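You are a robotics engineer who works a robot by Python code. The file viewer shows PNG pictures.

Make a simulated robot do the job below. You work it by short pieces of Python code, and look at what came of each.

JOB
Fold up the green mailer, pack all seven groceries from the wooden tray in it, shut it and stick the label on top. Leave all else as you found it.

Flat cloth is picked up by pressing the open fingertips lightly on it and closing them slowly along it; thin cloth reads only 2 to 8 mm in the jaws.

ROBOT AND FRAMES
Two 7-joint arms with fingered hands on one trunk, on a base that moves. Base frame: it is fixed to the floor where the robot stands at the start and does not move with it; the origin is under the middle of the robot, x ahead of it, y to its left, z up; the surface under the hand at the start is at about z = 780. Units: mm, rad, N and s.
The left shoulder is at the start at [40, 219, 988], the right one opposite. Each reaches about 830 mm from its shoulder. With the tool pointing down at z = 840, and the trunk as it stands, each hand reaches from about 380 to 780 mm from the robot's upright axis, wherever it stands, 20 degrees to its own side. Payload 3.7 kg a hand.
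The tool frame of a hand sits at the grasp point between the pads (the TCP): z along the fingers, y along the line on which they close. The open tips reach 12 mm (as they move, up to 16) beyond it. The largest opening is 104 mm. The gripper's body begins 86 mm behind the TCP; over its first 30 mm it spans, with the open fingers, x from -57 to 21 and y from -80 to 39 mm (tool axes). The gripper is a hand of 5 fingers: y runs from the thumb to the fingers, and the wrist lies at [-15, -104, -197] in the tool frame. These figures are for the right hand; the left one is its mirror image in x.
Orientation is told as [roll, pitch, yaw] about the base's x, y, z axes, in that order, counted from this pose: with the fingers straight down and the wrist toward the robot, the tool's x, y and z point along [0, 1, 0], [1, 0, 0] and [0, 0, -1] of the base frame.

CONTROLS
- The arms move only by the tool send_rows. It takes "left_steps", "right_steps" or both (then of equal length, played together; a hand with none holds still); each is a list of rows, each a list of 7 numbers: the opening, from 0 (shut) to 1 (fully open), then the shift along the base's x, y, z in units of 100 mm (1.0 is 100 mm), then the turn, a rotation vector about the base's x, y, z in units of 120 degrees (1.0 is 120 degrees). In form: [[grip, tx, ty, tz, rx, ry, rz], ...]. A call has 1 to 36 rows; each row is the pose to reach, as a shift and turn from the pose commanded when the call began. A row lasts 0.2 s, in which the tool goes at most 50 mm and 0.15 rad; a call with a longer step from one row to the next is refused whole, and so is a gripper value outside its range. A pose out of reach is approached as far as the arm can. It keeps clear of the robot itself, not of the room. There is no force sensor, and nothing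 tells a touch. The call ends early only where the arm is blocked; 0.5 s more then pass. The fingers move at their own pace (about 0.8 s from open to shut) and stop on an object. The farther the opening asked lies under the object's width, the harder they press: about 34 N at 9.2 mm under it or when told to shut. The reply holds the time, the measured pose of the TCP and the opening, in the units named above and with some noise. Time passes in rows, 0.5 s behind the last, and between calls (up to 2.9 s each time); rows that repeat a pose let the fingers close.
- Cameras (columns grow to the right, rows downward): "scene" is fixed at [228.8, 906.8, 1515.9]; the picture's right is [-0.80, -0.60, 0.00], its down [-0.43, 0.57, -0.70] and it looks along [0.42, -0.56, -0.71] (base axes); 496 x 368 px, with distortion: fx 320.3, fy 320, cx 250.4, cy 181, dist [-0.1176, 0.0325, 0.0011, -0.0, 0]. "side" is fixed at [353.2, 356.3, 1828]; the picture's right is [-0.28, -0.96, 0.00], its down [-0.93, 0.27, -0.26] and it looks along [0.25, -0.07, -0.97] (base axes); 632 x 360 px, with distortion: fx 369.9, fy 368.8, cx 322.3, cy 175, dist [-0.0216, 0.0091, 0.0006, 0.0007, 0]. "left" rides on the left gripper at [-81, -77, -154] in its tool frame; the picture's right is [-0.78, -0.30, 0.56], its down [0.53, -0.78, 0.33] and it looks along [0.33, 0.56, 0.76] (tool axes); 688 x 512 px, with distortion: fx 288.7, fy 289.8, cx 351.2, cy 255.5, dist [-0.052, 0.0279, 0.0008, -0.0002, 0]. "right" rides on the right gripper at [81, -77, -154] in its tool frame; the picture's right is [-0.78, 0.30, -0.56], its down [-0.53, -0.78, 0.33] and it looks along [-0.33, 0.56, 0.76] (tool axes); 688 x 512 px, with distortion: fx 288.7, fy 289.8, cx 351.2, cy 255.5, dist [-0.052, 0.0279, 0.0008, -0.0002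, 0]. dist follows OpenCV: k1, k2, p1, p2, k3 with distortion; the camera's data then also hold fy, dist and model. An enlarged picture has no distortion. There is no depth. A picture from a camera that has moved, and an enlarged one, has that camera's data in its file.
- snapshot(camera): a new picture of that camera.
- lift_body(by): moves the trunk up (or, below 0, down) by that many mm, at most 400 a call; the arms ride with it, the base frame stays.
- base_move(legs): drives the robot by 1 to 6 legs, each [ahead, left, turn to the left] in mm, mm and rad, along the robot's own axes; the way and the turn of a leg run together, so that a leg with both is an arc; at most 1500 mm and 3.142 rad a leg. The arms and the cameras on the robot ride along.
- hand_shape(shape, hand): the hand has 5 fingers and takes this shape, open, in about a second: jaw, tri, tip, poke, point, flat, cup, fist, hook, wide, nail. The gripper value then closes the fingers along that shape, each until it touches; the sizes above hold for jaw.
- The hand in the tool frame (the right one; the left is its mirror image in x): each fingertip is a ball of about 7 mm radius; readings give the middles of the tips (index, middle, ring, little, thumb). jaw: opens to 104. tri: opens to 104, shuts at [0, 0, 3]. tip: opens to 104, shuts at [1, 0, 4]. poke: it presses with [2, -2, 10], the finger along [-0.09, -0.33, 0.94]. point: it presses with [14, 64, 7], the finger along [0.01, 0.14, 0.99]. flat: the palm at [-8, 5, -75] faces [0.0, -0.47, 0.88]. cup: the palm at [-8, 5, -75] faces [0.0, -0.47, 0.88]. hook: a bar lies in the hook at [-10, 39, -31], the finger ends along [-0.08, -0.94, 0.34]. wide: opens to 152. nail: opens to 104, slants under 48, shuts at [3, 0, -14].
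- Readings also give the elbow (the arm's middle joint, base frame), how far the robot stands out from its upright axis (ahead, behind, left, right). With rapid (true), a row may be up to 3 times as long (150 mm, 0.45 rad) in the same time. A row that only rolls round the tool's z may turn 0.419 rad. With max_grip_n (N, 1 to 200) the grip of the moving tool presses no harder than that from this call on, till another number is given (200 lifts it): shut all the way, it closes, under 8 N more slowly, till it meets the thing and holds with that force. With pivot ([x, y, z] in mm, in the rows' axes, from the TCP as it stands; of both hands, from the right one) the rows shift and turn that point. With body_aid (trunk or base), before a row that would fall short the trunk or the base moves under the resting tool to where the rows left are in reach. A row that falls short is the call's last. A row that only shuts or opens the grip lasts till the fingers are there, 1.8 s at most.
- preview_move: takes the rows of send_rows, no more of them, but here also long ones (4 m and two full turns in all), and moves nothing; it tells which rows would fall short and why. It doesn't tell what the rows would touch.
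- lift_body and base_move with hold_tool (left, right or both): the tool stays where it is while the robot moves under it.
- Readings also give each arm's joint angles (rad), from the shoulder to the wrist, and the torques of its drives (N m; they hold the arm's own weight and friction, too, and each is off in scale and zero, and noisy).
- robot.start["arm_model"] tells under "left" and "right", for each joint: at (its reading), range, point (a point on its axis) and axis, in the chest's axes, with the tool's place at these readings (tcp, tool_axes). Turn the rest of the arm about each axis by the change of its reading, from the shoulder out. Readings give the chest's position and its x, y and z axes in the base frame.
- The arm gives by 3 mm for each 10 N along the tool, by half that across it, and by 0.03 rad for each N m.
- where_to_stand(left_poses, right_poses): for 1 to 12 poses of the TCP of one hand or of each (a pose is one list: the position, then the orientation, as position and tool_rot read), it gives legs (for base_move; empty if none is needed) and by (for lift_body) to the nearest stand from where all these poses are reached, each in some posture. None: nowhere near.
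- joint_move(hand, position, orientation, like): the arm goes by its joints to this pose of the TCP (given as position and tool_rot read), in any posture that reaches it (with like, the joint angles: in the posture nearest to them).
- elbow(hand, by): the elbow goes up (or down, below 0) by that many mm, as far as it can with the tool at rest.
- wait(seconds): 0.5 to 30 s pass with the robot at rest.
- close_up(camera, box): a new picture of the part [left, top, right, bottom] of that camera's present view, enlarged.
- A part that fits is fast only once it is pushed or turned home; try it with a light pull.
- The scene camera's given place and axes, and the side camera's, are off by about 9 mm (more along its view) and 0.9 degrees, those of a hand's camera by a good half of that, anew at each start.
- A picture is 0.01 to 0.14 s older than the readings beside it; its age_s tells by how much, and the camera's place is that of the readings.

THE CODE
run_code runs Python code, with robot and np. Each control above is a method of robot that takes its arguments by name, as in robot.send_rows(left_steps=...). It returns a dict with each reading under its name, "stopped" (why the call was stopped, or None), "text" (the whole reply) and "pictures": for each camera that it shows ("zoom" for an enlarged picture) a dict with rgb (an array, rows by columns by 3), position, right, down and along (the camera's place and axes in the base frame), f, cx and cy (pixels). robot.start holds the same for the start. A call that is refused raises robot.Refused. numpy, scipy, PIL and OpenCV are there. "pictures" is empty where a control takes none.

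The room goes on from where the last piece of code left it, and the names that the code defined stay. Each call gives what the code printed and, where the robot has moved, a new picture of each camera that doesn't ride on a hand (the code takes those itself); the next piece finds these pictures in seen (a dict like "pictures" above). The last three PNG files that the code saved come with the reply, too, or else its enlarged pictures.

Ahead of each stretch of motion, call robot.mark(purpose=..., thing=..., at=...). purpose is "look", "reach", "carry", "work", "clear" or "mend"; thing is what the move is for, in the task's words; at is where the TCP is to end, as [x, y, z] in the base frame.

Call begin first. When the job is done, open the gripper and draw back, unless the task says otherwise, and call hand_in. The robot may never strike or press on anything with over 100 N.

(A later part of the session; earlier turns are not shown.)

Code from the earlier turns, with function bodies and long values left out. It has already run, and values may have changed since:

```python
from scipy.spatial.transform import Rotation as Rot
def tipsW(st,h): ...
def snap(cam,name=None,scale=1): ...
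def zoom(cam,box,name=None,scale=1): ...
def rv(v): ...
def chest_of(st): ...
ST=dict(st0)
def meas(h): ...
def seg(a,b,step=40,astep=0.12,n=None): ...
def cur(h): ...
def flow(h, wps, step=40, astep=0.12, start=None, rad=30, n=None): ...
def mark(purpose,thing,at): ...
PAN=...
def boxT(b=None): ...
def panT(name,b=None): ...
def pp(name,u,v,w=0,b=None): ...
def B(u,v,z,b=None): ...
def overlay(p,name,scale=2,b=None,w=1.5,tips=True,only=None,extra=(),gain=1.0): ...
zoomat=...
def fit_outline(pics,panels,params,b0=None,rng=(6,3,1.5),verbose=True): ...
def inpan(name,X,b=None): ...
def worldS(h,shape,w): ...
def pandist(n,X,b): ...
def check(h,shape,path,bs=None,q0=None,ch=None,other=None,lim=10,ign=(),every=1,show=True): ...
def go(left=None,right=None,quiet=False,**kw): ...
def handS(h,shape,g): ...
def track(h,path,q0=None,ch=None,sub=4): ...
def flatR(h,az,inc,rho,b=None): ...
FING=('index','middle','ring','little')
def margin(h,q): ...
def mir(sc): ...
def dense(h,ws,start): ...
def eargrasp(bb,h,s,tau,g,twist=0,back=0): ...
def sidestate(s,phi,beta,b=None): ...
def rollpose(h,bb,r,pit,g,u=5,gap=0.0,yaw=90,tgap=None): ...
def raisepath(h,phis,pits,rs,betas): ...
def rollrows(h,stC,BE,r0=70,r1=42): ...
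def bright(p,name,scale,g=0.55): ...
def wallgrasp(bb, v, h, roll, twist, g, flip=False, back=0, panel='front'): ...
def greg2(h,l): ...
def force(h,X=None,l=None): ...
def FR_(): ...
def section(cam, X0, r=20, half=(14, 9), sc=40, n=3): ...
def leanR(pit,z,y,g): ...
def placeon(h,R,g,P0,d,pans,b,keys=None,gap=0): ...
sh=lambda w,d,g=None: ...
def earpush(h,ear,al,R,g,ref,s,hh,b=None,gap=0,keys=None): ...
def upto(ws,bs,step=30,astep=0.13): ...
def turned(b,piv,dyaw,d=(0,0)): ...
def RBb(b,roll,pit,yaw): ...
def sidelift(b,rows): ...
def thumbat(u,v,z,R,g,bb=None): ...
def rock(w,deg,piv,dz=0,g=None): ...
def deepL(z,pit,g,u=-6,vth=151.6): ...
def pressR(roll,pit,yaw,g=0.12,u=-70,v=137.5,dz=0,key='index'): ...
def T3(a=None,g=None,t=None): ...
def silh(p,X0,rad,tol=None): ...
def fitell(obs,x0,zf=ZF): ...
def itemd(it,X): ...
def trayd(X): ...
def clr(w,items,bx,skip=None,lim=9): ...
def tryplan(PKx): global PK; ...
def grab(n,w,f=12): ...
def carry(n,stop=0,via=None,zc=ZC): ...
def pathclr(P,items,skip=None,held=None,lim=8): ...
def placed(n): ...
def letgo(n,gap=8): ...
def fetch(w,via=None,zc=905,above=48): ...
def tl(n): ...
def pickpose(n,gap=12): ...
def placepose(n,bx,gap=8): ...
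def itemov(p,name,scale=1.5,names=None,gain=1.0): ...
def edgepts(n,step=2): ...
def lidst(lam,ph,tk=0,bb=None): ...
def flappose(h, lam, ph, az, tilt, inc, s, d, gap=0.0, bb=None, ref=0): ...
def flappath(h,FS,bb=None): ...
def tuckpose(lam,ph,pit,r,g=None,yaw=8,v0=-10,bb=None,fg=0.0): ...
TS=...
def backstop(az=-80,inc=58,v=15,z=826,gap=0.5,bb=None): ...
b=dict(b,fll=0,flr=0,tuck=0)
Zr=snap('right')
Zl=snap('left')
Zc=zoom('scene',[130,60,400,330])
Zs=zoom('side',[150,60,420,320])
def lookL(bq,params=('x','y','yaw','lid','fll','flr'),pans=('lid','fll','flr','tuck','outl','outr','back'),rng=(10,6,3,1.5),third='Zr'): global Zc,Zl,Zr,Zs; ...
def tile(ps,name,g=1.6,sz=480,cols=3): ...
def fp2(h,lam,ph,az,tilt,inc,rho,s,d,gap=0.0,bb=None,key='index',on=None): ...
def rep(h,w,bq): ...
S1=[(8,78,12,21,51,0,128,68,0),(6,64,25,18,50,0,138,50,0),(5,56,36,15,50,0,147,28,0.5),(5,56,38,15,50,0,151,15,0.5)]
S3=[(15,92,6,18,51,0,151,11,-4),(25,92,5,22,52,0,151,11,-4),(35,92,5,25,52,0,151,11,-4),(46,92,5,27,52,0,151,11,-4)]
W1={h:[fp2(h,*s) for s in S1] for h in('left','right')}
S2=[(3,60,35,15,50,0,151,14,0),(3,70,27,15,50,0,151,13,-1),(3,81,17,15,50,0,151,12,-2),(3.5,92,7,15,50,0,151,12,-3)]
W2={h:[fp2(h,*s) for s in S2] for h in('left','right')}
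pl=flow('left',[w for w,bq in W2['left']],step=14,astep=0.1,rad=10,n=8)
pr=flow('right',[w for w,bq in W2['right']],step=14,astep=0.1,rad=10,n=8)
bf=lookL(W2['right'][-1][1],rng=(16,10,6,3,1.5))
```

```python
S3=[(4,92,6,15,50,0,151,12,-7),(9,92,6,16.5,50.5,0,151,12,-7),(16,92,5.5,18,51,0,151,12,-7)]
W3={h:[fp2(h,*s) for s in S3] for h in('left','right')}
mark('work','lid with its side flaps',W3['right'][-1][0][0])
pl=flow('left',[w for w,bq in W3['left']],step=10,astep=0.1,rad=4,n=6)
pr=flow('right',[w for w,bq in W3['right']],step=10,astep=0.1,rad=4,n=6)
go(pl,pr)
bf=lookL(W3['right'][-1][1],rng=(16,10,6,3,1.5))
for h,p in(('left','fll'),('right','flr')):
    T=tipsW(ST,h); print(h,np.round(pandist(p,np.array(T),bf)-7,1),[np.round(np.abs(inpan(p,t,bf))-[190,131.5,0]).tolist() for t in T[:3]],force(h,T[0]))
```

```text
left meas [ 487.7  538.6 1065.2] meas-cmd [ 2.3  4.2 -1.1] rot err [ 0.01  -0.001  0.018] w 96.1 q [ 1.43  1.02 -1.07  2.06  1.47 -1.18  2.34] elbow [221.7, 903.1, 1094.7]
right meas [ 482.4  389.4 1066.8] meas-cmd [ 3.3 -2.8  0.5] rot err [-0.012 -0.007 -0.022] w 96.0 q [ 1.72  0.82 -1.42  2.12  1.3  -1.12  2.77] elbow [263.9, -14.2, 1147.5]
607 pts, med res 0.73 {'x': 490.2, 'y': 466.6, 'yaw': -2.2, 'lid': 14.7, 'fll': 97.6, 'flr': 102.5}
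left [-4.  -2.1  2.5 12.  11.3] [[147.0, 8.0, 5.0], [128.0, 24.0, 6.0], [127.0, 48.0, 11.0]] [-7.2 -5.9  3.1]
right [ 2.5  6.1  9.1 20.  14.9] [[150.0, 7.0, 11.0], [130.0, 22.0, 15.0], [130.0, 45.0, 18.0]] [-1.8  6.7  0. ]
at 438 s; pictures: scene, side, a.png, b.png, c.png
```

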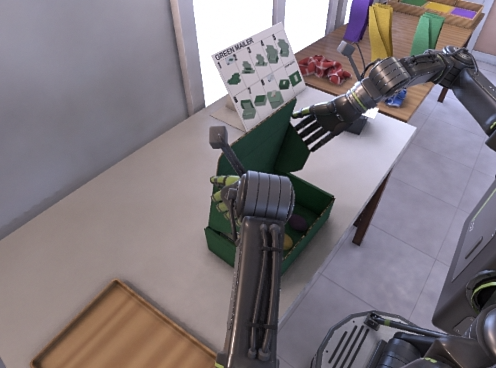

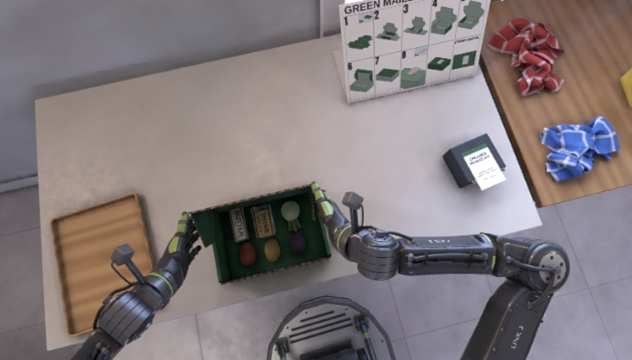

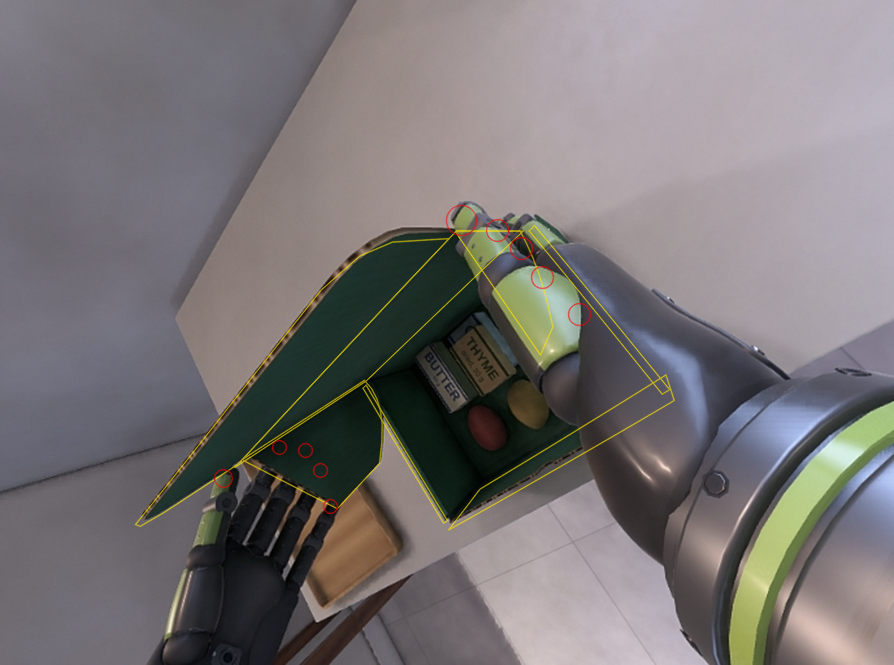

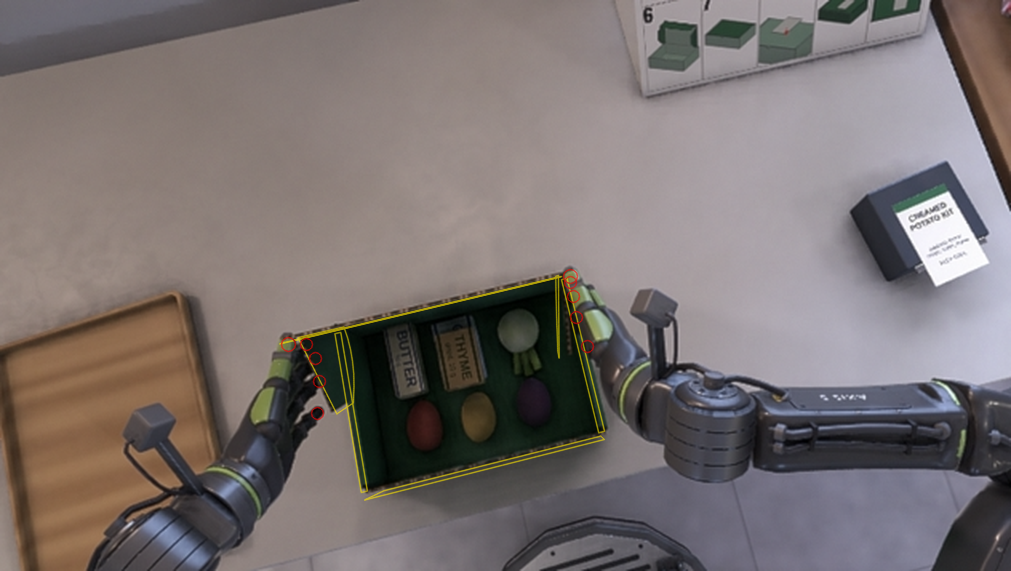

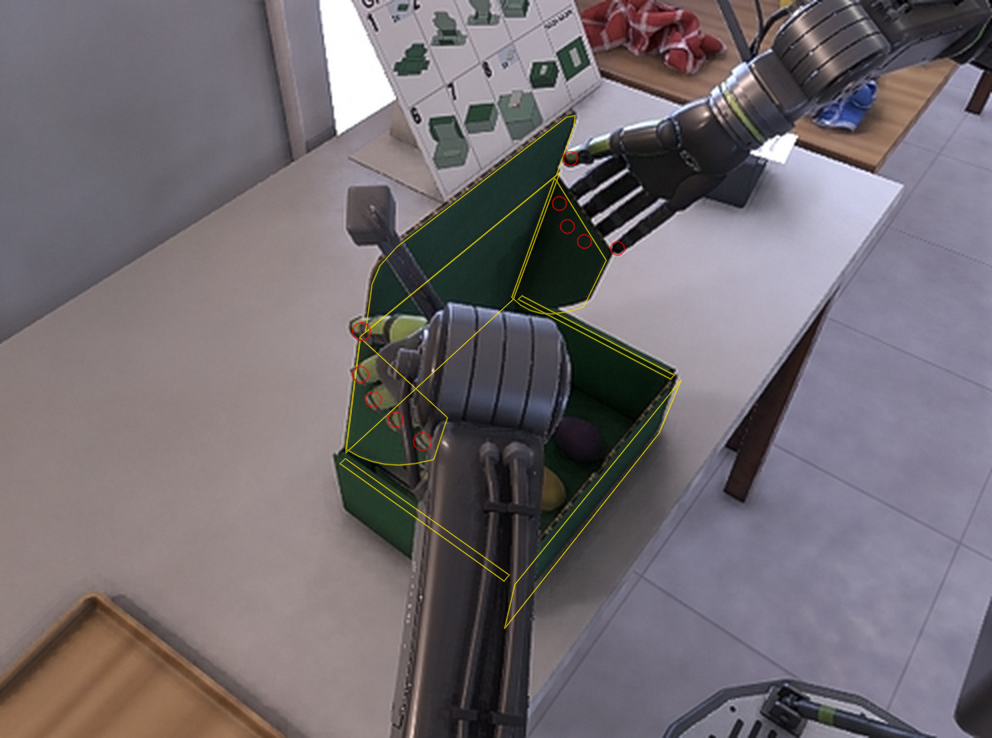

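```python
b0=dict(b,lid=17,fll=95,flr=95)
b1=fit_outline([Zs,Zc,Zr,Zl],['front','outl','outr','spl','spr'],['x','y','yaw'],b0,rng=(4,3,1.5))
b2=fit_outline([Zs,Zc,Zr,Zl],['lid','fll','flr','tuck'],['back','lid','fll','flr'],b1,rng=(10,6,3,1.5))
b3=fit_outline([Zs,Zc,Zr,Zl],['lid','fll','flr','tuck'],['lid','fll','flr','tuck'],b1,rng=(10,6,3,1.5))
ON=['lid','flr','fll','tuck','front','spl','spr']
overlay(Zl,'a.png',1.3,b=b2,only=ON); overlay(Zs,'b.png',2,b=b2,only=ON,gain=1.5); overlay(Zc,'c.png',2,b=b2,only=ON,gain=1.5)
```

```text
265 pts, med res 0.66 {'x': 498.6, 'y': 464.0, 'yaw': -2.1}
352 pts, med res 0.94 {'back': 93.6, 'lid': 9.8, 'fll': 95.3, 'flr': 102.1}
297 pts, med res 1.38 {'lid': 17.6, 'fll': 93.9, 'flr': 94.1, 'tuck': -4.0}
at 438 s; pictures: a.png, b.png, c.png
```

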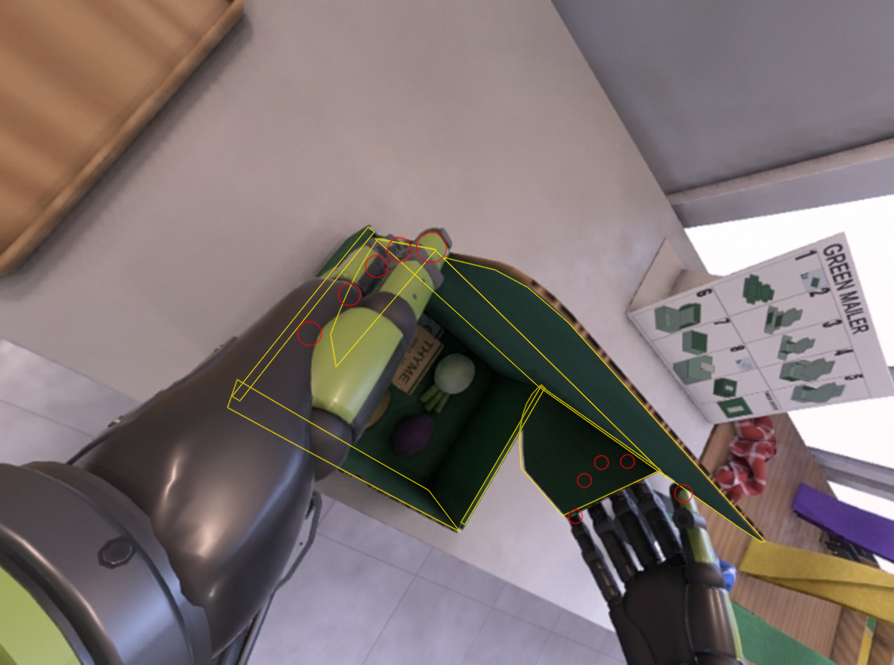

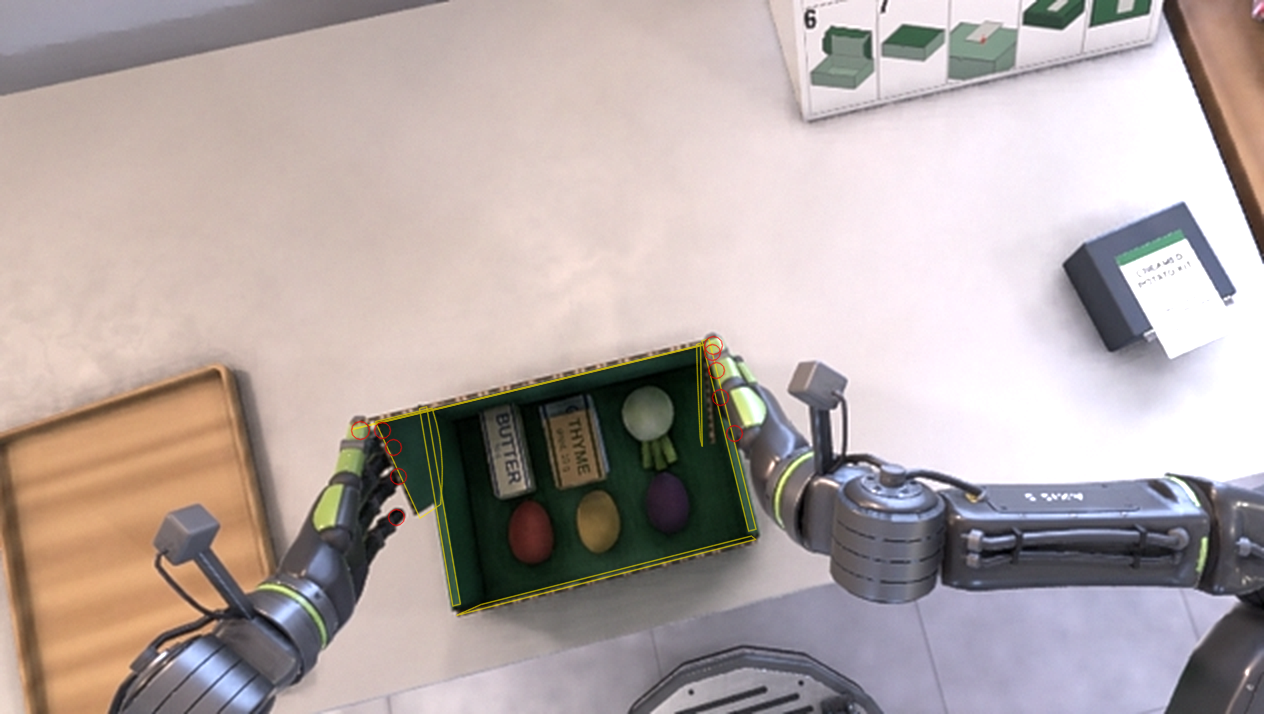

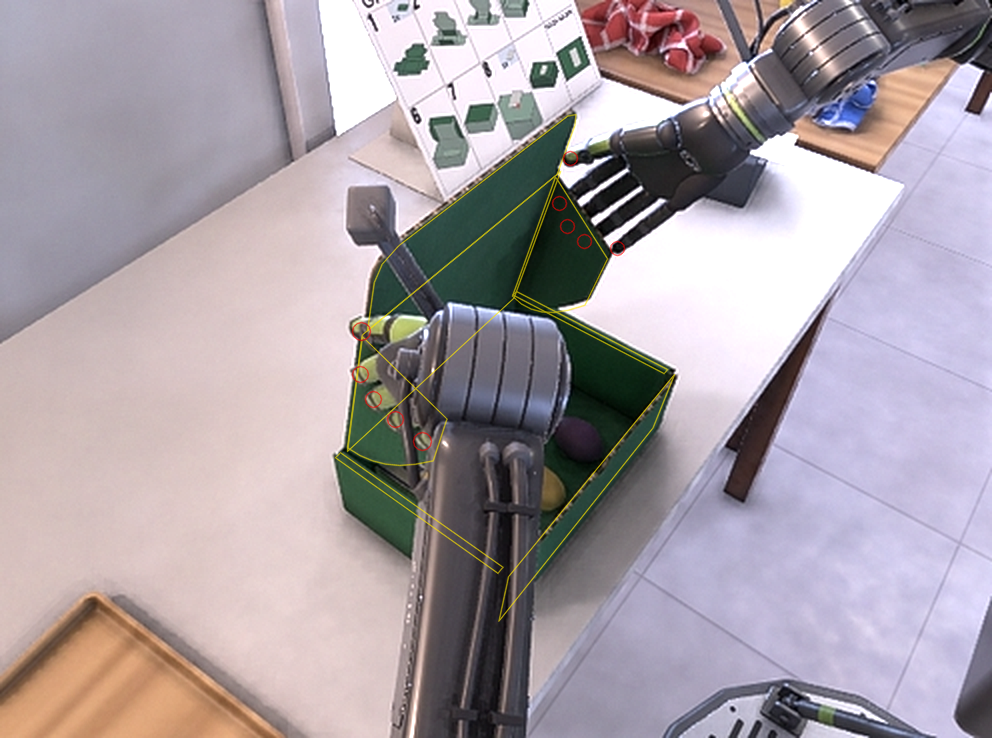

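```python
b.update(x=b1['x'],y=463.2,yaw=-2.3); BOX=b
bb=dict(b,back=92.0)
for h in('left','right'):
    w=cur(h); S=worldS(h,'flat',w); print(h,np.round(w[0],1),np.round(np.abs(inpan('fll' if h=='left' else 'flr',S['index'][-1,:3],lidst(14.5,92,0,bb)))-[190,131.5,0],1))
S4=[(22,92,5,20.5,51.5,0,150,11,-6.5),(30,92,5,23.5,52,0,150,11,-6.5),(38,92,5,26,52,0,150,11,-6.5),(46,92,5,27,52,0,150,11,-6.5)]
W4={h:[fp2(h,*s,bb=bb) for s in S4] for h in('left','right')}
for h in('left','right'):
    print([np.round(w[0]).tolist() for w,bq in W4[h]])
    check(h,'flat',[w for w,bq in W4[h]],[bq for w,bq in W4[h]],lim=6)
mark('work','lid with its side flaps',W4['right'][-1][0][0])
pl=flow('left',[w for w,bq in W4['left']],step=12,astep=0.1,rad=6,n=9)
pr=flow('right',[w for w,bq in W4['right']],step=12,astep=0.1,rad=6,n=9)
go(pl,pr)
def lookB(bq,par=('back','lid','fll','flr'),third='Zr',rng=(16,10,6,3,1.5),gain=1.3):
    global Zr,Zl,Zc,Zs
    Zr=snap('right'); Zl=snap('left'); Zc=zoom('scene',[130,60,400,330]); Zs=zoom('side',[150,60,420,320])
    b1=fit_outline([Zs,Zc,Zr,Zl],['front','outl','outr','spl','spr','back'],['x','y','yaw'],bq,rng=(8,4,3,1.5))
    bf=fit_outline([Zs,Zc,Zr,Zl],['lid','fll','flr','tuck'],list(par),b1,rng=rng)
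    ON=['lid','flr','fll','tuck','front','spl','spr']
    overlay(globals()[third],'a.png',1.3,b=bf,only=ON,gain=gain); overlay(Zs,'b.png',1.6,b=bf,only=ON,gain=gain); overlay(Zc,'c.png',2,b=bf,only=ON,gain=gain)
    print('lambda',round(bf['lid']+bf['back']-90,1))
    return bf
bf=lookB(W4['right'][-1][1])
for h,p in(('left','fll'),('right','flr')):
    T=tipsW(ST,h); print(h,np.round(pandist(p,np.array(T),bf)-7,1),[np.round(np.abs(inpan(p,t,bf))-[190,131.5,0]).tolist() for t in T[:3]],force(h,T[0]))
```

```text
left [ 485.4  534.4 1066.3] [148.8   8.8   0.4]
right [ 479.1  392.2 1066.3] [149.1   9.9   2.1]
[[465.0, 539.0, 1062.0], [446.0, 544.0, 1055.0], [428.0, 549.0, 1044.0], [413.0, 551.0, 1029.0]]
left 4 rows; maxerr 0.0 margin [1.58 1.26 1.52 0.24 1.23 0.89 0.69] elbow z min 1087 end q [ 1.23  1.3  -1.04  2.27  1.63 -0.91  2.19] 
    [((-6.7, 2), ('middle', 'fll')), ((-6.5, 0), ('index', 'fll')), ((-1.4, 0), ('ring', 'fll')), ((-0.3, 0), ('thumb', 'tuck')), ((2.2, 3), ('index', 'lid')), ((2.7, 0), ('little', 'fll'))]
[[459.0, 390.0, 1062.0], [439.0, 387.0, 1055.0], [421.0, 383.0, 1044.0], [406.0, 382.0, 1029.0]]
right 4 rows; maxerr 0.0 margin [1.27 1.26 1.15 0.14 1.55 0.94 0.2 ] elbow z min 1113 end q [ 1.57  1.01 -1.42  2.37  1.24 -0.92  2.8 ] 
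    [((-6.7, 2), ('middle', 'flr')), ((-6.5, 0), ('index', 'flr')), ((-1.4, 0), ('ring', 'flr')), ((-0.3, 0), ('thumb', 'tuck')), ((2.2, 3), ('index', 'lid')), ((2.7, 0), ('little', 'flr'))]
left meas [ 414.9  555.5 1030.7] meas-cmd [1.7 4.1 1.5] rot err [ 0.01  -0.006  0.014] w 96.1 q [ 1.22  1.3  -1.04  2.28  1.6  -0.92  2.22] elbow [138.4, 945.4, 1088.1]
right meas [ 407.1  379.9 1030.7] meas-cmd [ 0.7 -2.2  1.5] rot err [-0.007 -0.006 -0.012] w 0.0 q [ 1.55  1.03 -1.4   2.38  1.21 -0.93  2.8 ] elbow [214.2, -54.6, 1114.8]
353 pts, med res 0.63 {'x': 492.4, 'y': 465.4, 'yaw': -2.5}
423 pts, med res 0.61 {'back': 92.0, 'lid': 40.6, 'fll': 98.1, 'flr': 88.8}
lambda 42.7
left [-2.2  0.9  7.1 24.3 15.8] [[147.0, 14.0, 6.0], [139.0, 37.0, 9.0], [148.0, 56.0, 16.0]] [-9.  -5.   4.1]
right [-1.1 -2.6 -3.8 15.3 16.5] [[147.0, 15.0, 7.0], [137.0, 38.0, 6.0], [150.0, 59.0, 5.0]] [ 0.8  5.2 -1.9]
at 440 s; pictures: scene, side, a.png, b.png, c.png
```

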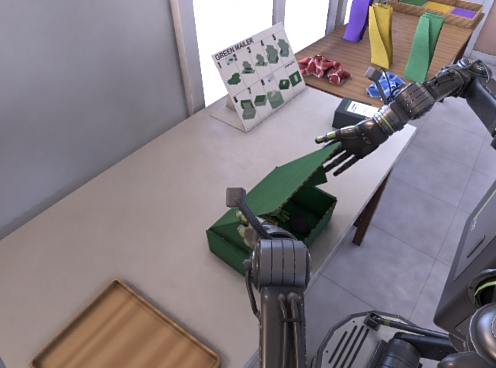

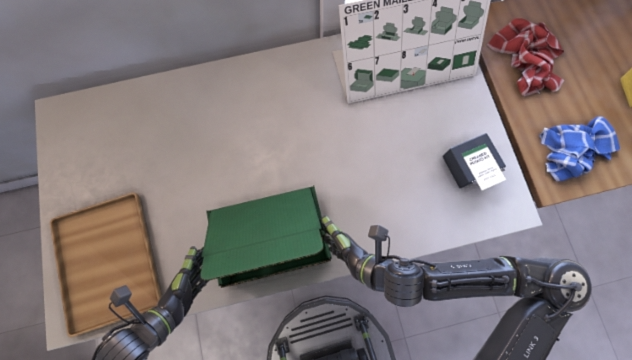

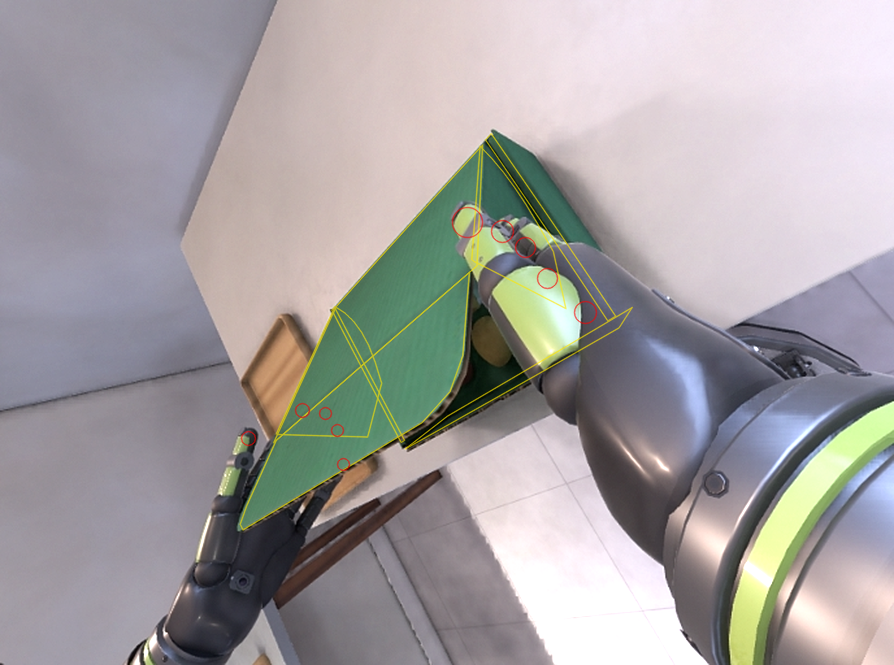

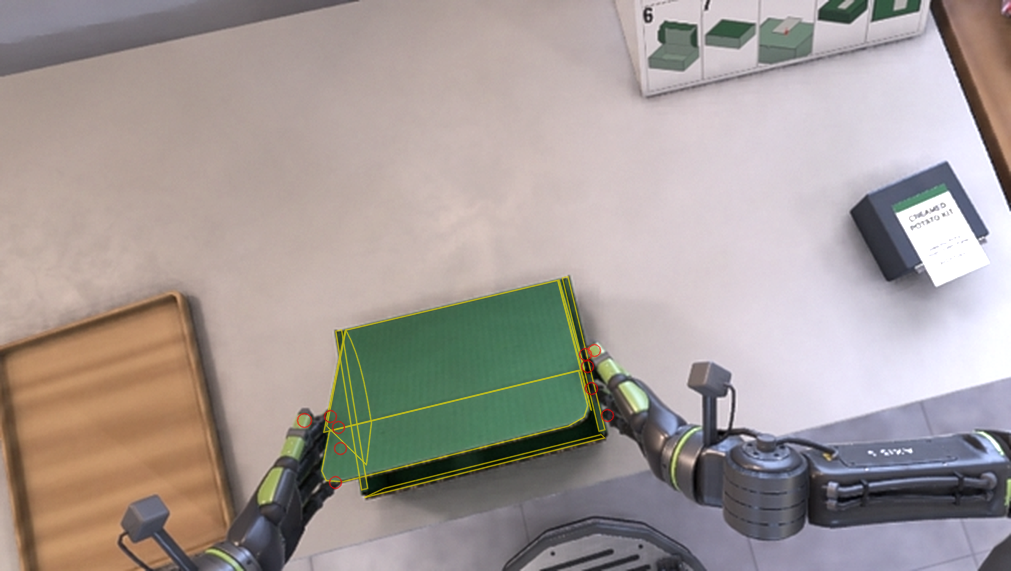

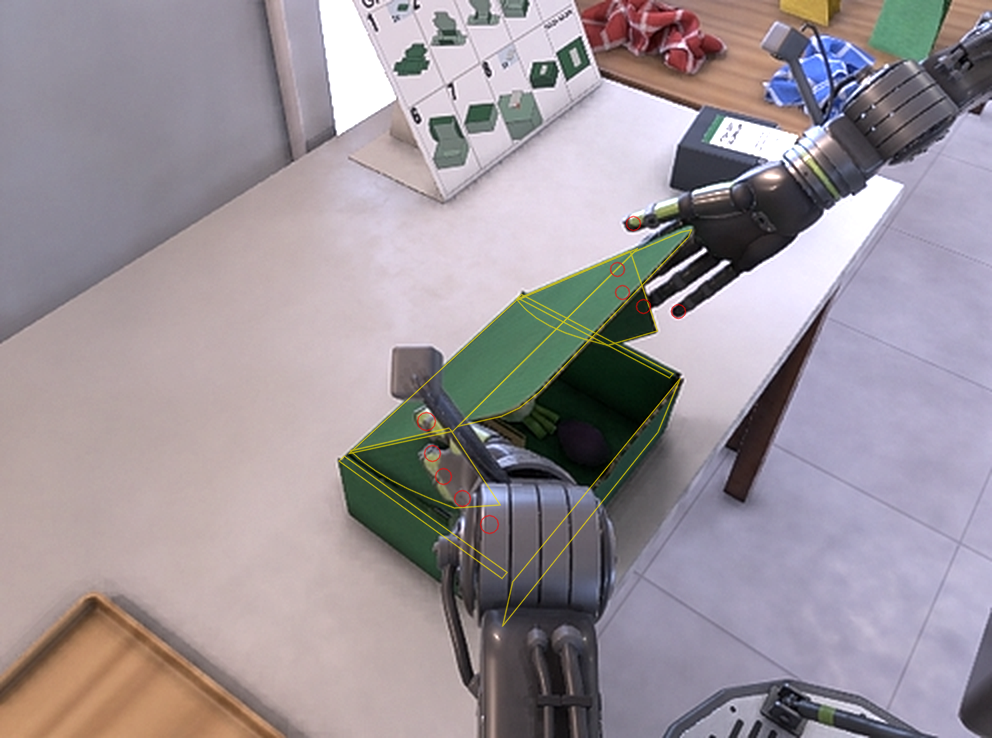

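```python
Xr=B(30,-134,878,bf); Xl=B(30,134,878,bf)
z1=zoomat('right',Xr,70); z2=zoomat('left',Xl,70); z3=zoomat('scene',B(-10,-134,878,bf),70); z4=zoomat('scene',Xl,70)
tile([z1,z2,z3,z4],'a.png',g=1.7,sz=560,cols=2)
```

```text
at 440 s; pictures: a.png
```

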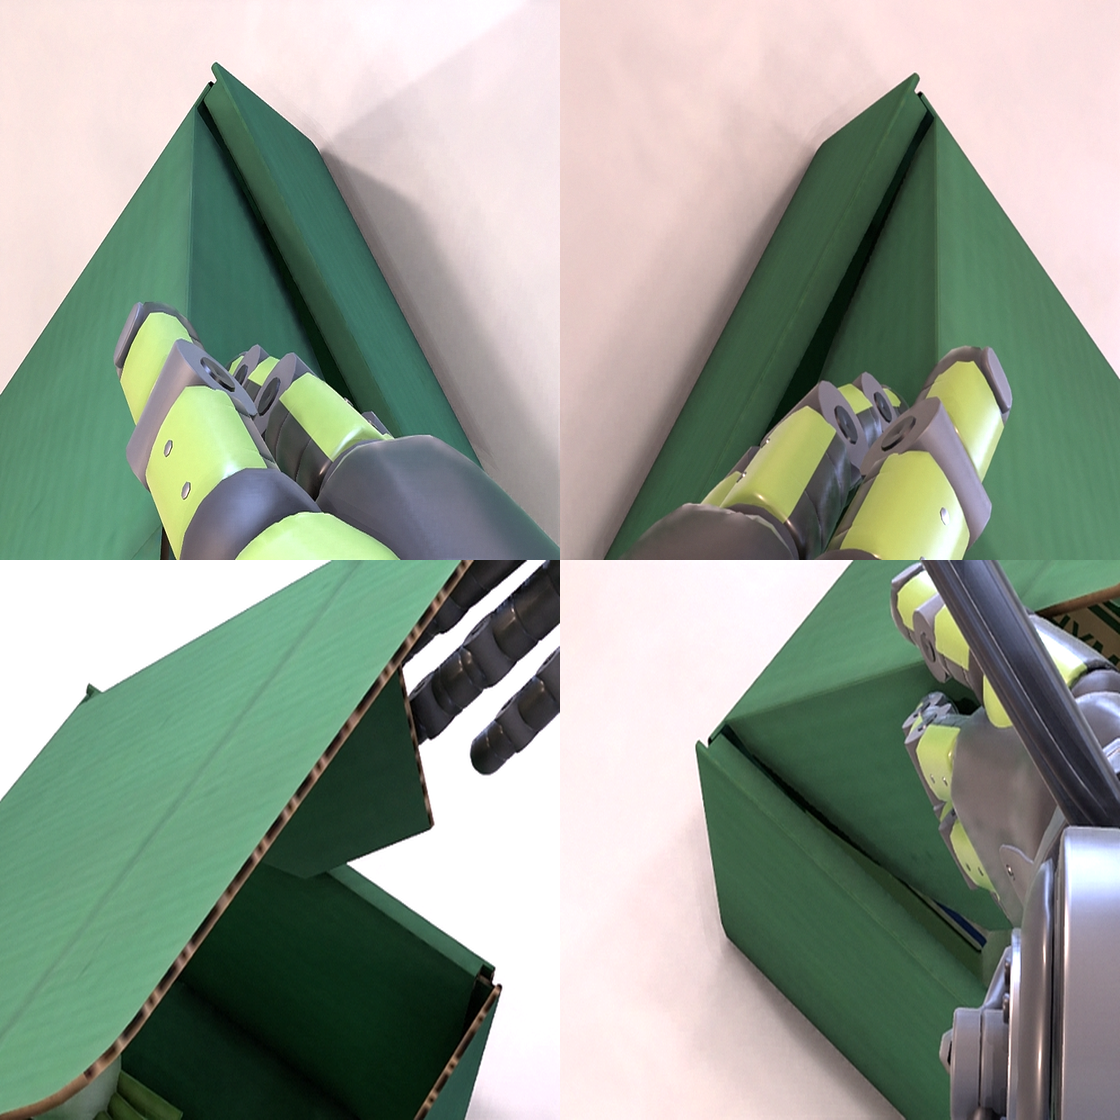

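```python
b.update(x=bf['x']-1.5,y=bf['y'],yaw=-2.5,back=90.0); BOX=b
# tuck path reach for the present box place
def tpath(TS,v0=30,yaw=8,bb=None): return [tuckpose(l,p,pi,r,g,yaw,v0,bb) for l,p,pi,r,g in TS]
for v0,yaw in[(30,8),(30,20),(10,20),(0,25),(30,30)]:
    TP=tpath(TS,v0,yaw)
    pth=[cur('right')]+seg(cur('right'),sh(cur('right'),[0,-30,60]),30,0.1)+seg(sh(cur('right'),[0,-30,60]),TP[0][0],30,0.1)
    q=track('right',pth)[-1][0]
    print(v0,yaw,end=' '); check('right','jaw',[w for w,bq in TP],[bq for w,bq in TP],q0=q,lim=8,ign=[('thumb','tuck')])
print([(np.round(w[0]).tolist(),round(w[2],2)) for w,bq in TP])
```

```text
30 8 right 11 rows; maxerr 0.0 margin [0.98 0.23 0.41 0.39 1.44 0.15 0.64] elbow z min 1176 end q [ 1.8  -0.17 -2.15  2.1   0.42 -1.86  2.36] 
    [((-0.8, 10), ('index', 'lid')), ((0.3, 10), ('middle', 'lid')), ((3.9, 10), ('ring', 'lid')), ((7.7, 10), ('thumb', 'front'))]
30 20 right 11 rows; maxerr 0.0 margin [1.01 0.43 0.45 0.31 1.43 0.3  0.86] elbow z min 1145 end q [ 1.69  0.03 -2.12  2.18  0.12 -1.71  2.14] 
    [((-0.4, 10), ('index', 'lid')), ((1.8, 10), ('middle', 'lid')), ((6.6, 10), ('ring', 'lid')), ((7.7, 10), ('thumb', 'front'))]
10 20 right 11 rows; maxerr 0.0 margin [1.01 0.51 0.45 0.25 1.44 0.29 0.9 ] elbow z min 1136 end q [ 1.66  0.11 -2.11  2.24  0.07 -1.72  2.1 ] 
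    [((-0.4, 10), ('index', 'lid')), ((1.8, 10), ('middle', 'lid')), ((6.6, 10), ('ring', 'lid')), ((7.7, 10), ('thumb', 'front'))]
0 25 right 11 rows; maxerr 0.0 margin [1.03 0.61 0.51 0.21 1.43 0.41 1.05] elbow z min 1110 end q [ 1.58  0.25 -2.06  2.28 -0.07 -1.6   1.96] 
    [((-0.4, 8), ('index', 'lid')), ((2.3, 10), ('middle', 'lid')), ((7.6, 10), ('ring', 'lid')), ((7.7, 10), ('thumb', 'front'))]
30 30 right 11 rows; maxerr 0.0 margin [1.03 0.52 0.55 0.27 1.41 0.51 1.09] elbow z min 1104 end q [ 1.56  0.22 -2.02  2.22 -0.08 -1.49  1.91] 
    [((-0.8, 8), ('index', 'lid')), ((2.6, 10), ('middle', 'lid')), ((7.7, 10), ('thumb', 'front')), ((7.8, 8), ('index', 'tuck'))]
[([463.0, 526.0, 1057.0], 1), ([454.0, 527.0, 1049.0], 1), ([444.0, 527.0, 1035.0], 1), ([437.0, 527.0, 1021.0], 1), ([433.0, 526.0, 1004.0], 1), ([431.0, 524.0, 988.0], 0.95), ([431.0, 521.0, 973.0], 0.9), ([432.0, 518.0, 960.0], 0.85), ([422.0, 512.0, 939.0], np.float64(0.58)), ([420.0, 512.0, 927.0], np.float64(0.59)), ([418.0, 513.0, 915.0], np.float64(0.6))]
at 440 s; pictures: none, as the robot has not moved
```

```python
def support(lam,az,tilt,inc,rho,s,depth=14,key='index',gap=0.0,bb=None):
    # finger axis crosses the flap's plane at s, just under its free edge; tip is depth mm inside that plane
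    bq=lidst(lam,88,0,bb); R=flatR('left',-az,inc,rho,bq)@rv([np.radians(tilt),0,0]); S=handS('left','flat',1.0); A=np.vstack([S[k] for k in FING])
    F=S[key]; f=R@(F[-1,:3]-F[len(F)//2,:3]); f/=np.linalg.norm(f); Vv=boxT(bq)[1][:,1]; dn=panT('lid',bq)[1][:,2]
    E=pp('fll',190+s,216,0,bq); tip=E+f*depth/max(-f@Vv,0.2)
    for k in np.arange(40,-10,-0.25):
        P=tip+dn*k-R@F[-1,:3]
        if (pandist('fll',P+A[:,:3]@R.T,bq)-A[:,3]).min()<=gap: break
    Es=panT('lid',bq)[1][:,0]; n=np.cross(Es,f); n/=np.linalg.norm(n); n*=np.sign(n@-dn)
    return (P,R,1.0),bq,np.degrees(np.arcsin(n@-Vv))
def clear(h,shape,w,bqs,skip=()):
    S=worldS(h,shape,w); best=(1e9,)
    for bq in bqs:
        for k,v in S.items():
            for n in PAN:
                if (k,n) in skip or n in('efl','efr','ebl','ebr','outr','inr','spr','flr','floor'): continue
                d=float((pandist(n,v[:,:3],bq)-v[:,3]).min())
                if d<best[0]: best=(round(d,1),k,n)
    return best
res=[]; qL=np.array(ST['left_joint angles']); ch=chest_of(ST)
for az in(20,35,50,65):
  for inc in(15,25,35,45):
    for rho in(-50,-25,0,25,50):
        w,bq,an=support(43,az,15,inc,rho,138)
        if abs(an)>25: continue
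        c=clear('left','flat',w,[dict(bq,tuck=t) for t in(0,40,75)],skip=[('index','fll')])
        if c[0]<3: continue
        tr=track('left',seg(cur('left'),w,60,0.2),sub=2); q=tr[-1][0]
        res.append((az,inc,rho,round(an),c,round(tr[-1][1],1),round(margin('left',q),2),round(np.degrees(Rot.from_matrix(w[1]@cur('left')[1].T).magnitude()))))
for r in res: print(r)
```

```text
(35, 35, 50, -17, (5.1, 'little', 'front'), np.float64(0.0), 0.13, 32)
(35, 45, 50, -2, (4.7, 'thumb', 'fll'), np.float64(0.0), 0.12, 28)
(50, 15, 50, -22, (3.4, 'ring', 'front'), np.float64(0.0), 0.03, 46)
(50, 25, 50, -14, (4.7, 'ring', 'front'), np.float64(0.0), 0.07, 37)
(50, 35, 50, -4, (3.4, 'ring', 'front'), np.float64(0.0), 0.11, 30)
(65, 15, 50, -9, (3.2, 'ring', 'front'), np.float64(0.0), 0.01, 50)
at 440 s; pictures: none, as the robot has not moved
```

```python
res=[]
for lam in(40,):
 for key in('index','middle'):
  for az in(35,50,65,80):
   for inc in(20,30,40,50):
    for rho in(25,45,65,85):
        w,bq,an=support(lam,az,15,inc,rho,142,depth=13,key=key)
        if abs(an)>24: continue
        c=clear('left','flat',w,[dict(bq,tuck=t) for t in(0,40,75)],skip=[('index','fll'),('middle','fll')])
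        if c[0]<4: continue
        tr=track('left',seg(cur('left'),w,60,0.2),sub=2); q=tr[-1][0]
        res.append((lam,key,az,inc,rho,round(an),c,round(float(tr[-1][1]),1),round(margin('left',q),2),round(np.degrees(Rot.from_matrix(w[1]@cur('left')[1].T).magnitude())),q.round(1).tolist()))
for r in res: print(r)
```

```text
, 40, 45, 0, (7.4, 'thumb', 'fll'), 0.0, 0.3, 24, [0.8, 1.5, -1.1, 2.2, 2.4, -0.5, 1.3])
(40, 'index', 50, 40, 65, -4, (14.9, 'thumb', 'fll'), 0.0, 0.24, 38, [0.8, 1.5, -1.1, 2.3, 2.4, -0.3, 1.6])
(40, 'index', 50, 40, 85, -7, (21.7, 'thumb', 'fll'), 0.0, 0.18, 55, [0.9, 1.5, -1.2, 2.3, 2.0, -0.2, 2.3])
(40, 'index', 50, 50, 65, 9, (9.1, 'thumb', 'fll'), 0.0, 0.23, 34, [1.0, 1.4, -1.1, 2.3, 1.9, -0.5, 2.3])
(40, 'index', 50, 50, 85, 6, (16.8, 'thumb', 'fll'), 0.0, 0.05, 52, [1.0, 1.4, -1.1, 2.3, 1.5, -0.5, 2.9])
(40, 'index', 65, 20, 45, -6, (10.9, 'ring', 'front'), 0.0, 0.0, 45, [0.3, 1.3, -0.6, 1.9, 2.9, -1.0, 0.6])
(40, 'index', 65, 20, 65, -9, (21.1, 'ring', 'front'), 0.0, 0.03, 51, [0.0, 1.2, -0.3, 1.9, 2.8, -0.9, 1.0])
(40, 'index', 65, 20, 85, -12, (28.9, 'thumb', 'fll'), 0.0, 0.04, 62, [-0.1, 1.2, -0.1, 2.0, 2.8, -0.8, 1.3])
(40, 'index', 65, 30, 45, 2, (9.5, 'ring', 'front'), 0.0, 0.06, 37, [0.7, 1.4, -1.0, 1.9, 2.8, -0.9, 0.8])
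(40, 'index', 65, 30, 65, -2, (19.4, 'thumb', 'fll'), 0.0, 0.05, 43, [0.3, 1.4, -0.6, 2.0, 2.8, -0.8, 1.1])
(40, 'index', 65, 30, 85, -4, (25.1, 'thumb', 'fll'), 0.0, 0.01, 56, [0.1, 1.4, -0.4, 2.1, 2.9, -0.6, 1.4])
(40, 'index', 65, 40, 45, 11, (6.1, 'thumb', 'fll'), 0.0, 0.31, 30, [0.9, 1.4, -1.0, 2.0, 2.6, -0.9, 1.1])
(40, 'index', 65, 40, 65, 7, (13.3, 'thumb', 'fll'), 0.0, 0.24, 36, [0.8, 1.4, -1.0, 2.1, 2.6, -0.7, 1.4])
(40, 'index', 65, 40, 85, 4, (20.2, 'thumb', 'fll'), 0.0, 0.25, 50, [0.8, 1.5, -1.0, 2.1, 2.6, -0.6, 1.7])
(40, 'index', 65, 50, 65, 18, (6.3, 'thumb', 'fll'), 0.0, 0.42, 31, [1.0, 1.4, -1.1, 2.1, 2.3, -0.8, 1.8])
(40, 'index', 65, 50, 85, 15, (14.4, 'thumb', 'fll'), 0.0, 0.36, 46, [1.0, 1.4, -1.1, 2.2, 2.2, -0.7, 2.2])
(40, 'index', 80, 20, 45, 5, (9.2, 'ring', 'spl'), 0.0, 0.02, 54, [0.7, 1.2, -1.0, 1.6, 2.8, -1.4, 0.6])
(40, 'index', 80, 20, 65, 2, (21.5, 'ring', 'front'), 0.0, 0.02, 55, [0.5, 1.2, -0.7, 1.7, 2.8, -1.3, 1.0])
(40, 'index', 80, 20, 85, 0, (25.4, 'thumb', 'fll'), 0.0, 0.04, 63, [0.3, 1.2, -0.5, 1.8, 2.8, -1.1, 1.4])
(40, 'index', 80, 30, 45, 13, (8.0, 'ring', 'spl'), 0.0, 0.17, 47, [0.8, 1.2, -1.0, 1.7, 2.7, -1.3, 0.8])
(40, 'index', 80, 30, 65, 10, (16.0, 'thumb', 'fll'), 0.0, 0.06, 47, [0.8, 1.3, -1.0, 1.8, 2.8, -1.2, 1.1])
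(40, 'index', 80, 30, 85, 7, (21.2, 'thumb', 'fll'), 0.0, 0.04, 55, [0.6, 1.3, -0.9, 1.8, 2.8, -1.0, 1.4])
(40, 'index', 80, 40, 65, 17, (9.3, 'thumb', 'fll'), 0.0, 0.26, 41, [0.9, 1.3, -1.0, 1.8, 2.6, -1.1, 1.3])
(40, 'index', 80, 40, 85, 15, (15.8, 'thumb', 'fll'), 0.0, 0.23, 49, [0.9, 1.3, -1.0, 1.9, 2.6, -1.0, 1.6])
(40, 'index', 80, 50, 85, 24, (9.4, 'thumb', 'fll'), 0.0, 0.48, 43, [1.0, 1.3, -1.0, 2.0, 2.4, -1.0, 1.9])
(40, 'middle', 35, 30, 25, -16, (8.3, 'ring', 'spl'), 9.6, 0.15, 22, [0.9, 1.6, -1.3, 2.4, 2.5, -0.2, 0.9])
(40, 'middle', 35, 30, 45, -21, (13.1, 'ring', 'front'), 18.0, 0.09, 32, [1.4, 1.6, -1.9, 2.4, 2.4, -0.0, 1.3])
(40, 'middle', 35, 40, 25, -3, (7.3, 'ring', 'spl'), 0.0, 0.14, 13, [0.9, 1.5, -1.2, 2.4, 1.9, -0.4, 1.6])
(40, 'middle', 35, 40, 45, -9, (12.3, 'ring', 'front'), 0.0, 0.11, 26, [0.9, 1.6, -1.2, 2.4, 1.7, -0.2, 2.1])
(40, 'middle', 35, 40, 65, -14, (21.3, 'middle', 'spl'), 8.0, 0.09, 44, [0.7, 1.6, -1.0, 2.4, 1.2, -0.1, 2.9])
(40, 'middle', 35, 40, 85, -20, (16.2, 'ring', 'fll'), 0.0, 0.01, 63, [-0.0, 0.7, 0.1, 2.4, 1.1, -1.0, 3.0])
(40, 'middle', 35, 50, 45, 7, (11.4, 'ring', 'front'), 0.0, 0.13, 23, [1.0, 1.5, -1.1, 2.4, 1.5, -0.5, 2.4])
(40, 'middle', 35, 50, 65, 1, (17.8, 'middle', 'spl'), 6.9, 0.09, 42, [0.4, 1.4, -0.5, 2.4, 1.3, -0.6, 2.9])
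(40, 'middle', 35, 50, 85, -5, (14.5, 'ring', 'fll'), 0.0, 0.01, 62, [0.2, 0.5, 0.1, 2.4, 1.0, -1.5, 3.0])
(40, 'middle', 50, 20, 25, -12, (8.5, 'ring', 'spl'), 0.6, 0.02, 37, [-0.3, 1.4, -0.1, 2.1, 2.8, -0.7, 0.3])
(40, 'middle', 50, 20, 45, -16, (13.3, 'ring', 'front'), 0.0, 0.06, 39, [-0.4, 1.3, 0.0, 2.1, 2.8, -0.7, 0.7])
(40, 'middle', 50, 20, 65, -19, (21.6, 'ring', 'front'), 0.0, 0.01, 50, [-0.4, 1.2, 0.1, 2.1, 2.8, -0.6, 0.9])
(40, 'middle', 50, 20, 85, -23, (18.3, 'ring', 'fll'), 0.0, 0.01, 65, [-0.4, 1.2, 0.1, 2.2, 2.8, -0.4, 1.3])
(40, 'middle', 50, 30, 25, -3, (7.6, 'ring', 'spl'), 0.0, 0.1, 29, [0.8, 1.5, -1.1, 2.1, 2.8, -0.6, 0.5])
(40, 'middle', 50, 30, 45, -7, (12.6, 'ring', 'front'), 18.5, 0.11, 31, [0.2, 1.5, -0.5, 2.2, 2.7, -0.5, 0.9])
(40, 'middle', 50, 30, 65, -11, (20.1, 'ring', 'front'), 12.5, 0.1, 43, [-0.4, 1.4, 0.1, 2.2, 2.8, -0.4, 1.2])
(40, 'middle', 50, 30, 85, -16, (17.3, 'ring', 'fll'), 0.0, 0.01, 59, [-0.4, 1.4, 0.0, 2.2, 2.9, -0.3, 1.4])
(40, 'middle', 50, 40, 25, 8, (6.5, 'ring', 'spl'), 0.0, 0.34, 23, [0.9, 1.5, -1.1, 2.2, 2.4, -0.7, 1.1])
(40, 'middle', 50, 40, 45, 3, (12.5, 'ring', 'front'), 0.0, 0.31, 24, [0.9, 1.5, -1.1, 2.2, 2.5, -0.5, 1.3])
(40, 'middle', 50, 40, 65, -1, (19.4, 'ring', 'front'), 0.0, 0.27, 38, [0.8, 1.6, -1.1, 2.2, 2.6, -0.4, 1.5])
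(40, 'middle', 50, 40, 85, -6, (27.0, 'middle', 'spl'), 0.0, 0.23, 55, [0.9, 1.6, -1.1, 2.3, 2.4, -0.2, 2.0])
(40, 'middle', 50, 50, 25, 21, (4.5, 'thumb', 'fll'), 0.0, 0.34, 19, [1.0, 1.4, -1.1, 2.2, 2.1, -0.9, 1.5])
(40, 'middle', 50, 50, 45, 16, (7.0, 'thumb', 'fll'), 0.0, 0.3, 19, [1.0, 1.4, -1.1, 2.2, 2.1, -0.7, 1.8])
(40, 'middle', 50, 50, 65, 11, (18.6, 'ring', 'front'), 0.0, 0.26, 34, [1.0, 1.5, -1.1, 2.3, 2.0, -0.5, 2.2])
(40, 'middle', 50, 50, 85, 7, (23.2, 'middle', 'spl'), 0.0, 0.22, 52, [1.0, 1.5, -1.1, 2.3, 1.7, -0.4, 2.8])
(40, 'middle', 65, 20, 25, 0, (7.8, 'ring', 'spl'), 0.0, 0.01, 47, [0.6, 1.4, -0.9, 1.8, 2.8, -1.1, 0.3])
(40, 'middle', 65, 20, 45, -3, (12.9, 'ring', 'spl'), 0.0, 0.02, 45, [0.2, 1.3, -0.5, 1.9, 2.8, -1.0, 0.6])
(40, 'middle', 65, 20, 65, -7, (19.7, 'ring', 'front'), 0.0, 0.04, 51, [-0.1, 1.2, -0.2, 1.9, 2.8, -1.0, 1.0])
(40, 'middle', 65, 20, 85, -10, (29.6, 'middle', 'spl'), 0.0, 0.01, 62, [-0.1, 1.2, -0.1, 1.9, 2.8, -0.8, 1.3])
(40, 'middle', 65, 30, 25, 8, (7.2, 'ring', 'spl'), 0.0, 0.18, 41, [0.8, 1.4, -1.0, 1.9, 2.7, -1.0, 0.6])
(40, 'middle', 65, 30, 45, 5, (12.7, 'ring', 'spl'), 0.0, 0.03, 37, [0.8, 1.4, -1.0, 1.9, 2.8, -0.9, 0.8])
(40, 'middle', 65, 30, 65, 1, (19.6, 'ring', 'front'), 0.1, 0.0, 43, [0.3, 1.4, -0.6, 2.0, 2.9, -0.8, 1.1])
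(40, 'middle', 65, 30, 85, -3, (28.1, 'middle', 'spl'), 0.0, 0.03, 56, [0.0, 1.4, -0.3, 2.0, 2.8, -0.7, 1.4])
(40, 'middle', 65, 40, 25, 18, (6.4, 'ring', 'spl'), 0.0, 0.4, 36, [0.9, 1.4, -1.0, 2.0, 2.5, -1.1, 0.9])
(40, 'middle', 65, 40, 45, 14, (11.6, 'thumb', 'fll'), 0.0, 0.3, 30, [0.9, 1.4, -1.0, 2.0, 2.6, -0.9, 1.1])
(40, 'middle', 65, 40, 65, 10, (19.2, 'ring', 'front'), 0.0, 0.22, 36, [0.8, 1.5, -1.0, 2.0, 2.6, -0.8, 1.4])
(40, 'middle', 65, 40, 85, 6, (25.6, 'middle', 'spl'), 0.0, 0.19, 50, [0.8, 1.5, -1.1, 2.1, 2.7, -0.6, 1.7])
(40, 'middle', 65, 50, 65, 20, (14.9, 'thumb', 'fll'), 0.0, 0.45, 31, [1.0, 1.4, -1.0, 2.1, 2.3, -0.8, 1.8])
(40, 'middle', 65, 50, 85, 16, (23.0, 'middle', 'spl'), 0.0, 0.41, 46, [1.0, 1.4, -1.1, 2.1, 2.2, -0.7, 2.1])
(40, 'middle', 80, 20, 25, 11, (7.1, 'ring', 'spl'), 0.0, 0.13, 59, [0.8, 1.2, -1.0, 1.6, 2.7, -1.4, 0.4])
(40, 'middle', 80, 20, 45, 8, (12.1, 'ring', 'spl'), 0.0, 0.01, 54, [0.7, 1.2, -1.0, 1.6, 2.9, -1.4, 0.6])
(40, 'middle', 80, 20, 65, 5, (19.6, 'ring', 'front'), 0.0, 0.01, 55, [0.5, 1.2, -0.7, 1.6, 2.8, -1.3, 1.0])
(40, 'middle', 80, 20, 85, 1, (28.8, 'middle', 'spl'), 0.0, 0.03, 63, [0.3, 1.2, -0.5, 1.7, 2.8, -1.2, 1.4])
(40, 'middle', 80, 30, 25, 19, (6.6, 'ring', 'spl'), 0.0, 0.27, 54, [0.9, 1.2, -1.0, 1.7, 2.6, -1.4, 0.6])
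(40, 'middle', 80, 30, 45, 15, (11.9, 'ring', 'spl'), 0.0, 0.16, 47, [0.8, 1.3, -1.0, 1.7, 2.7, -1.3, 0.8])
(40, 'middle', 80, 30, 65, 12, (19.3, 'ring', 'front'), 0.0, 0.06, 47, [0.8, 1.3, -1.0, 1.7, 2.8, -1.2, 1.1])
(40, 'middle', 80, 30, 85, 8, (27.6, 'middle', 'spl'), 0.0, 0.04, 55, [0.7, 1.3, -0.9, 1.8, 2.8, -1.1, 1.4])
(40, 'middle', 80, 40, 65, 20, (14.7, 'thumb', 'fll'), 0.0, 0.25, 41, [0.9, 1.3, -1.0, 1.8, 2.6, -1.1, 1.3])
(40, 'middle', 80, 40, 85, 16, (24.9, 'middle', 'spl'), 0.0, 0.22, 49, [0.9, 1.3, -1.0, 1.9, 2.6, -1.0, 1.6])
at 440 s; pictures: none, as the robot has not moved
```

```python
bb=dict(b,x=bf['x'],back=92.0)
W5={h:fp2(h,51.5,92,5,27,52,0,150,11,-6.5,bb=bb) for h in('left','right')}
Uu,Vv=boxT(b)[1][:,0],boxT(b)[1][:,1]
wS,bqS,an=support(42,50,15,41,68,141,depth=14,key='middle'); print(an,clear('left','flat',wS,[dict(bqS,tuck=t) for t in(0,40,75)],skip=[('middle','fll'),('ring','fll')]))
dn=panT('lid',bqS)[1][:,2]
preS=sh(wS,Vv*42+dn*6+np.array([0,0,6.]))
TS=[(42,0,4,66,1),(43,12,2,65,1),(43,26,-2,64,1),(43,41,-7,63,1),(43,56,-13,61,1),(43,71,-20,59,0.95)]
TP=tpath(TS,20,15)
nT=-panT('tuck',lidst(36,88))[1][:,2]
preT=sh(tuckpose(30,0,4,66,1,15,20)[0],nT*22)
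wl=[W5['left'][0],sh(W5['left'][0],Vv*22),sh((W5['left'][0][0]*0.5+preS[0]*0.5,Rot.from_matrix([W5['left'][0][1],preS[1]]).mean().as_matrix(),1.0),Vv*30),preS]
wr=[W5['right'][0],sh(W5['right'][0],-Vv*22),sh(W5['right'][0],-Vv*30+np.array([20,0,90.])),sh(preT,[10,-60,45]),preT]
pl=flow('left',wl,step=25,astep=0.11,rad=14); pr=flow('right',wr,step=40,astep=0.12,rad=20)
print(len(pl),len(pr),np.round(preS[0]),np.round(preT[0]))
for lam in(28,48):
    check('left','flat',pl[3:],lidst(lam,88),lim=12); check('right','flat',pr[3:],lidst(lam,88),lim=12,other=worldS('left','flat',preS))
check('right','jaw',[preT],lidst(28,88),lim=30)
print([np.round(w[0]).tolist() for w in pl[:6]],[np.round(w[0]).tolist() for w in pr[:6]])
```

```text
1.1062640715232919 (-0.1, 'index', 'fll')
9 20 [ 400.  634. 1002.] [ 544.  498. 1112.]
left 6 rows; maxerr 0.0 margin [1.93 0.93 1.3  0.28 0.09 1.35 1.17] elbow z min 1114 end q [ 0.95  1.64 -1.26  2.18  2.78 -0.48  1.33] 
    []
right 17 rows; maxerr 0.0 margin [0.94 0.44 1.04 0.29 1.2  0.51 0.49] elbow z min 1153 end q [ 1.98  0.04 -1.52  1.15  1.47 -1.44  0.92] 
    []
left 6 rows; maxerr 0.0 margin [1.93 0.93 1.3  0.28 0.09 1.35 1.17] elbow z min 1114 end q [ 0.95  1.64 -1.26  2.18  2.78 -0.48  1.33] 
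    []
right 17 rows; maxerr 0.0 margin [0.94 0.44 1.04 0.29 1.2  0.51 0.49] elbow z min 1153 end q [ 1.98  0.04 -1.52  1.15  1.47 -1.44  0.92] 
    []
right 1 rows; maxerr 0.0 margin [0.97 0.44 1.02 1.12 1.37 0.58 2.08] elbow z min 1249 end q [ 2.    0.04 -1.55  1.15  1.49 -1.42  0.92] 
    [((12.7, 0), ('thumb', 'tuck'))]
[[403.0, 556.0, 1021.0], [400.0, 578.0, 1017.0], [400.0, 594.0, 1015.0], [400.0, 608.0, 1012.0], [401.0, 622.0, 1010.0], [400.0, 627.0, 1008.0]] [[391.0, 372.0, 1020.0], [398.0, 360.0, 1055.0], [407.0, 356.0, 1093.0], [418.0, 360.0, 1111.0], [428.0, 366.0, 1114.0], [438.0, 371.0, 1117.0]]
at 440 s; pictures: none, as the robot has not moved
```

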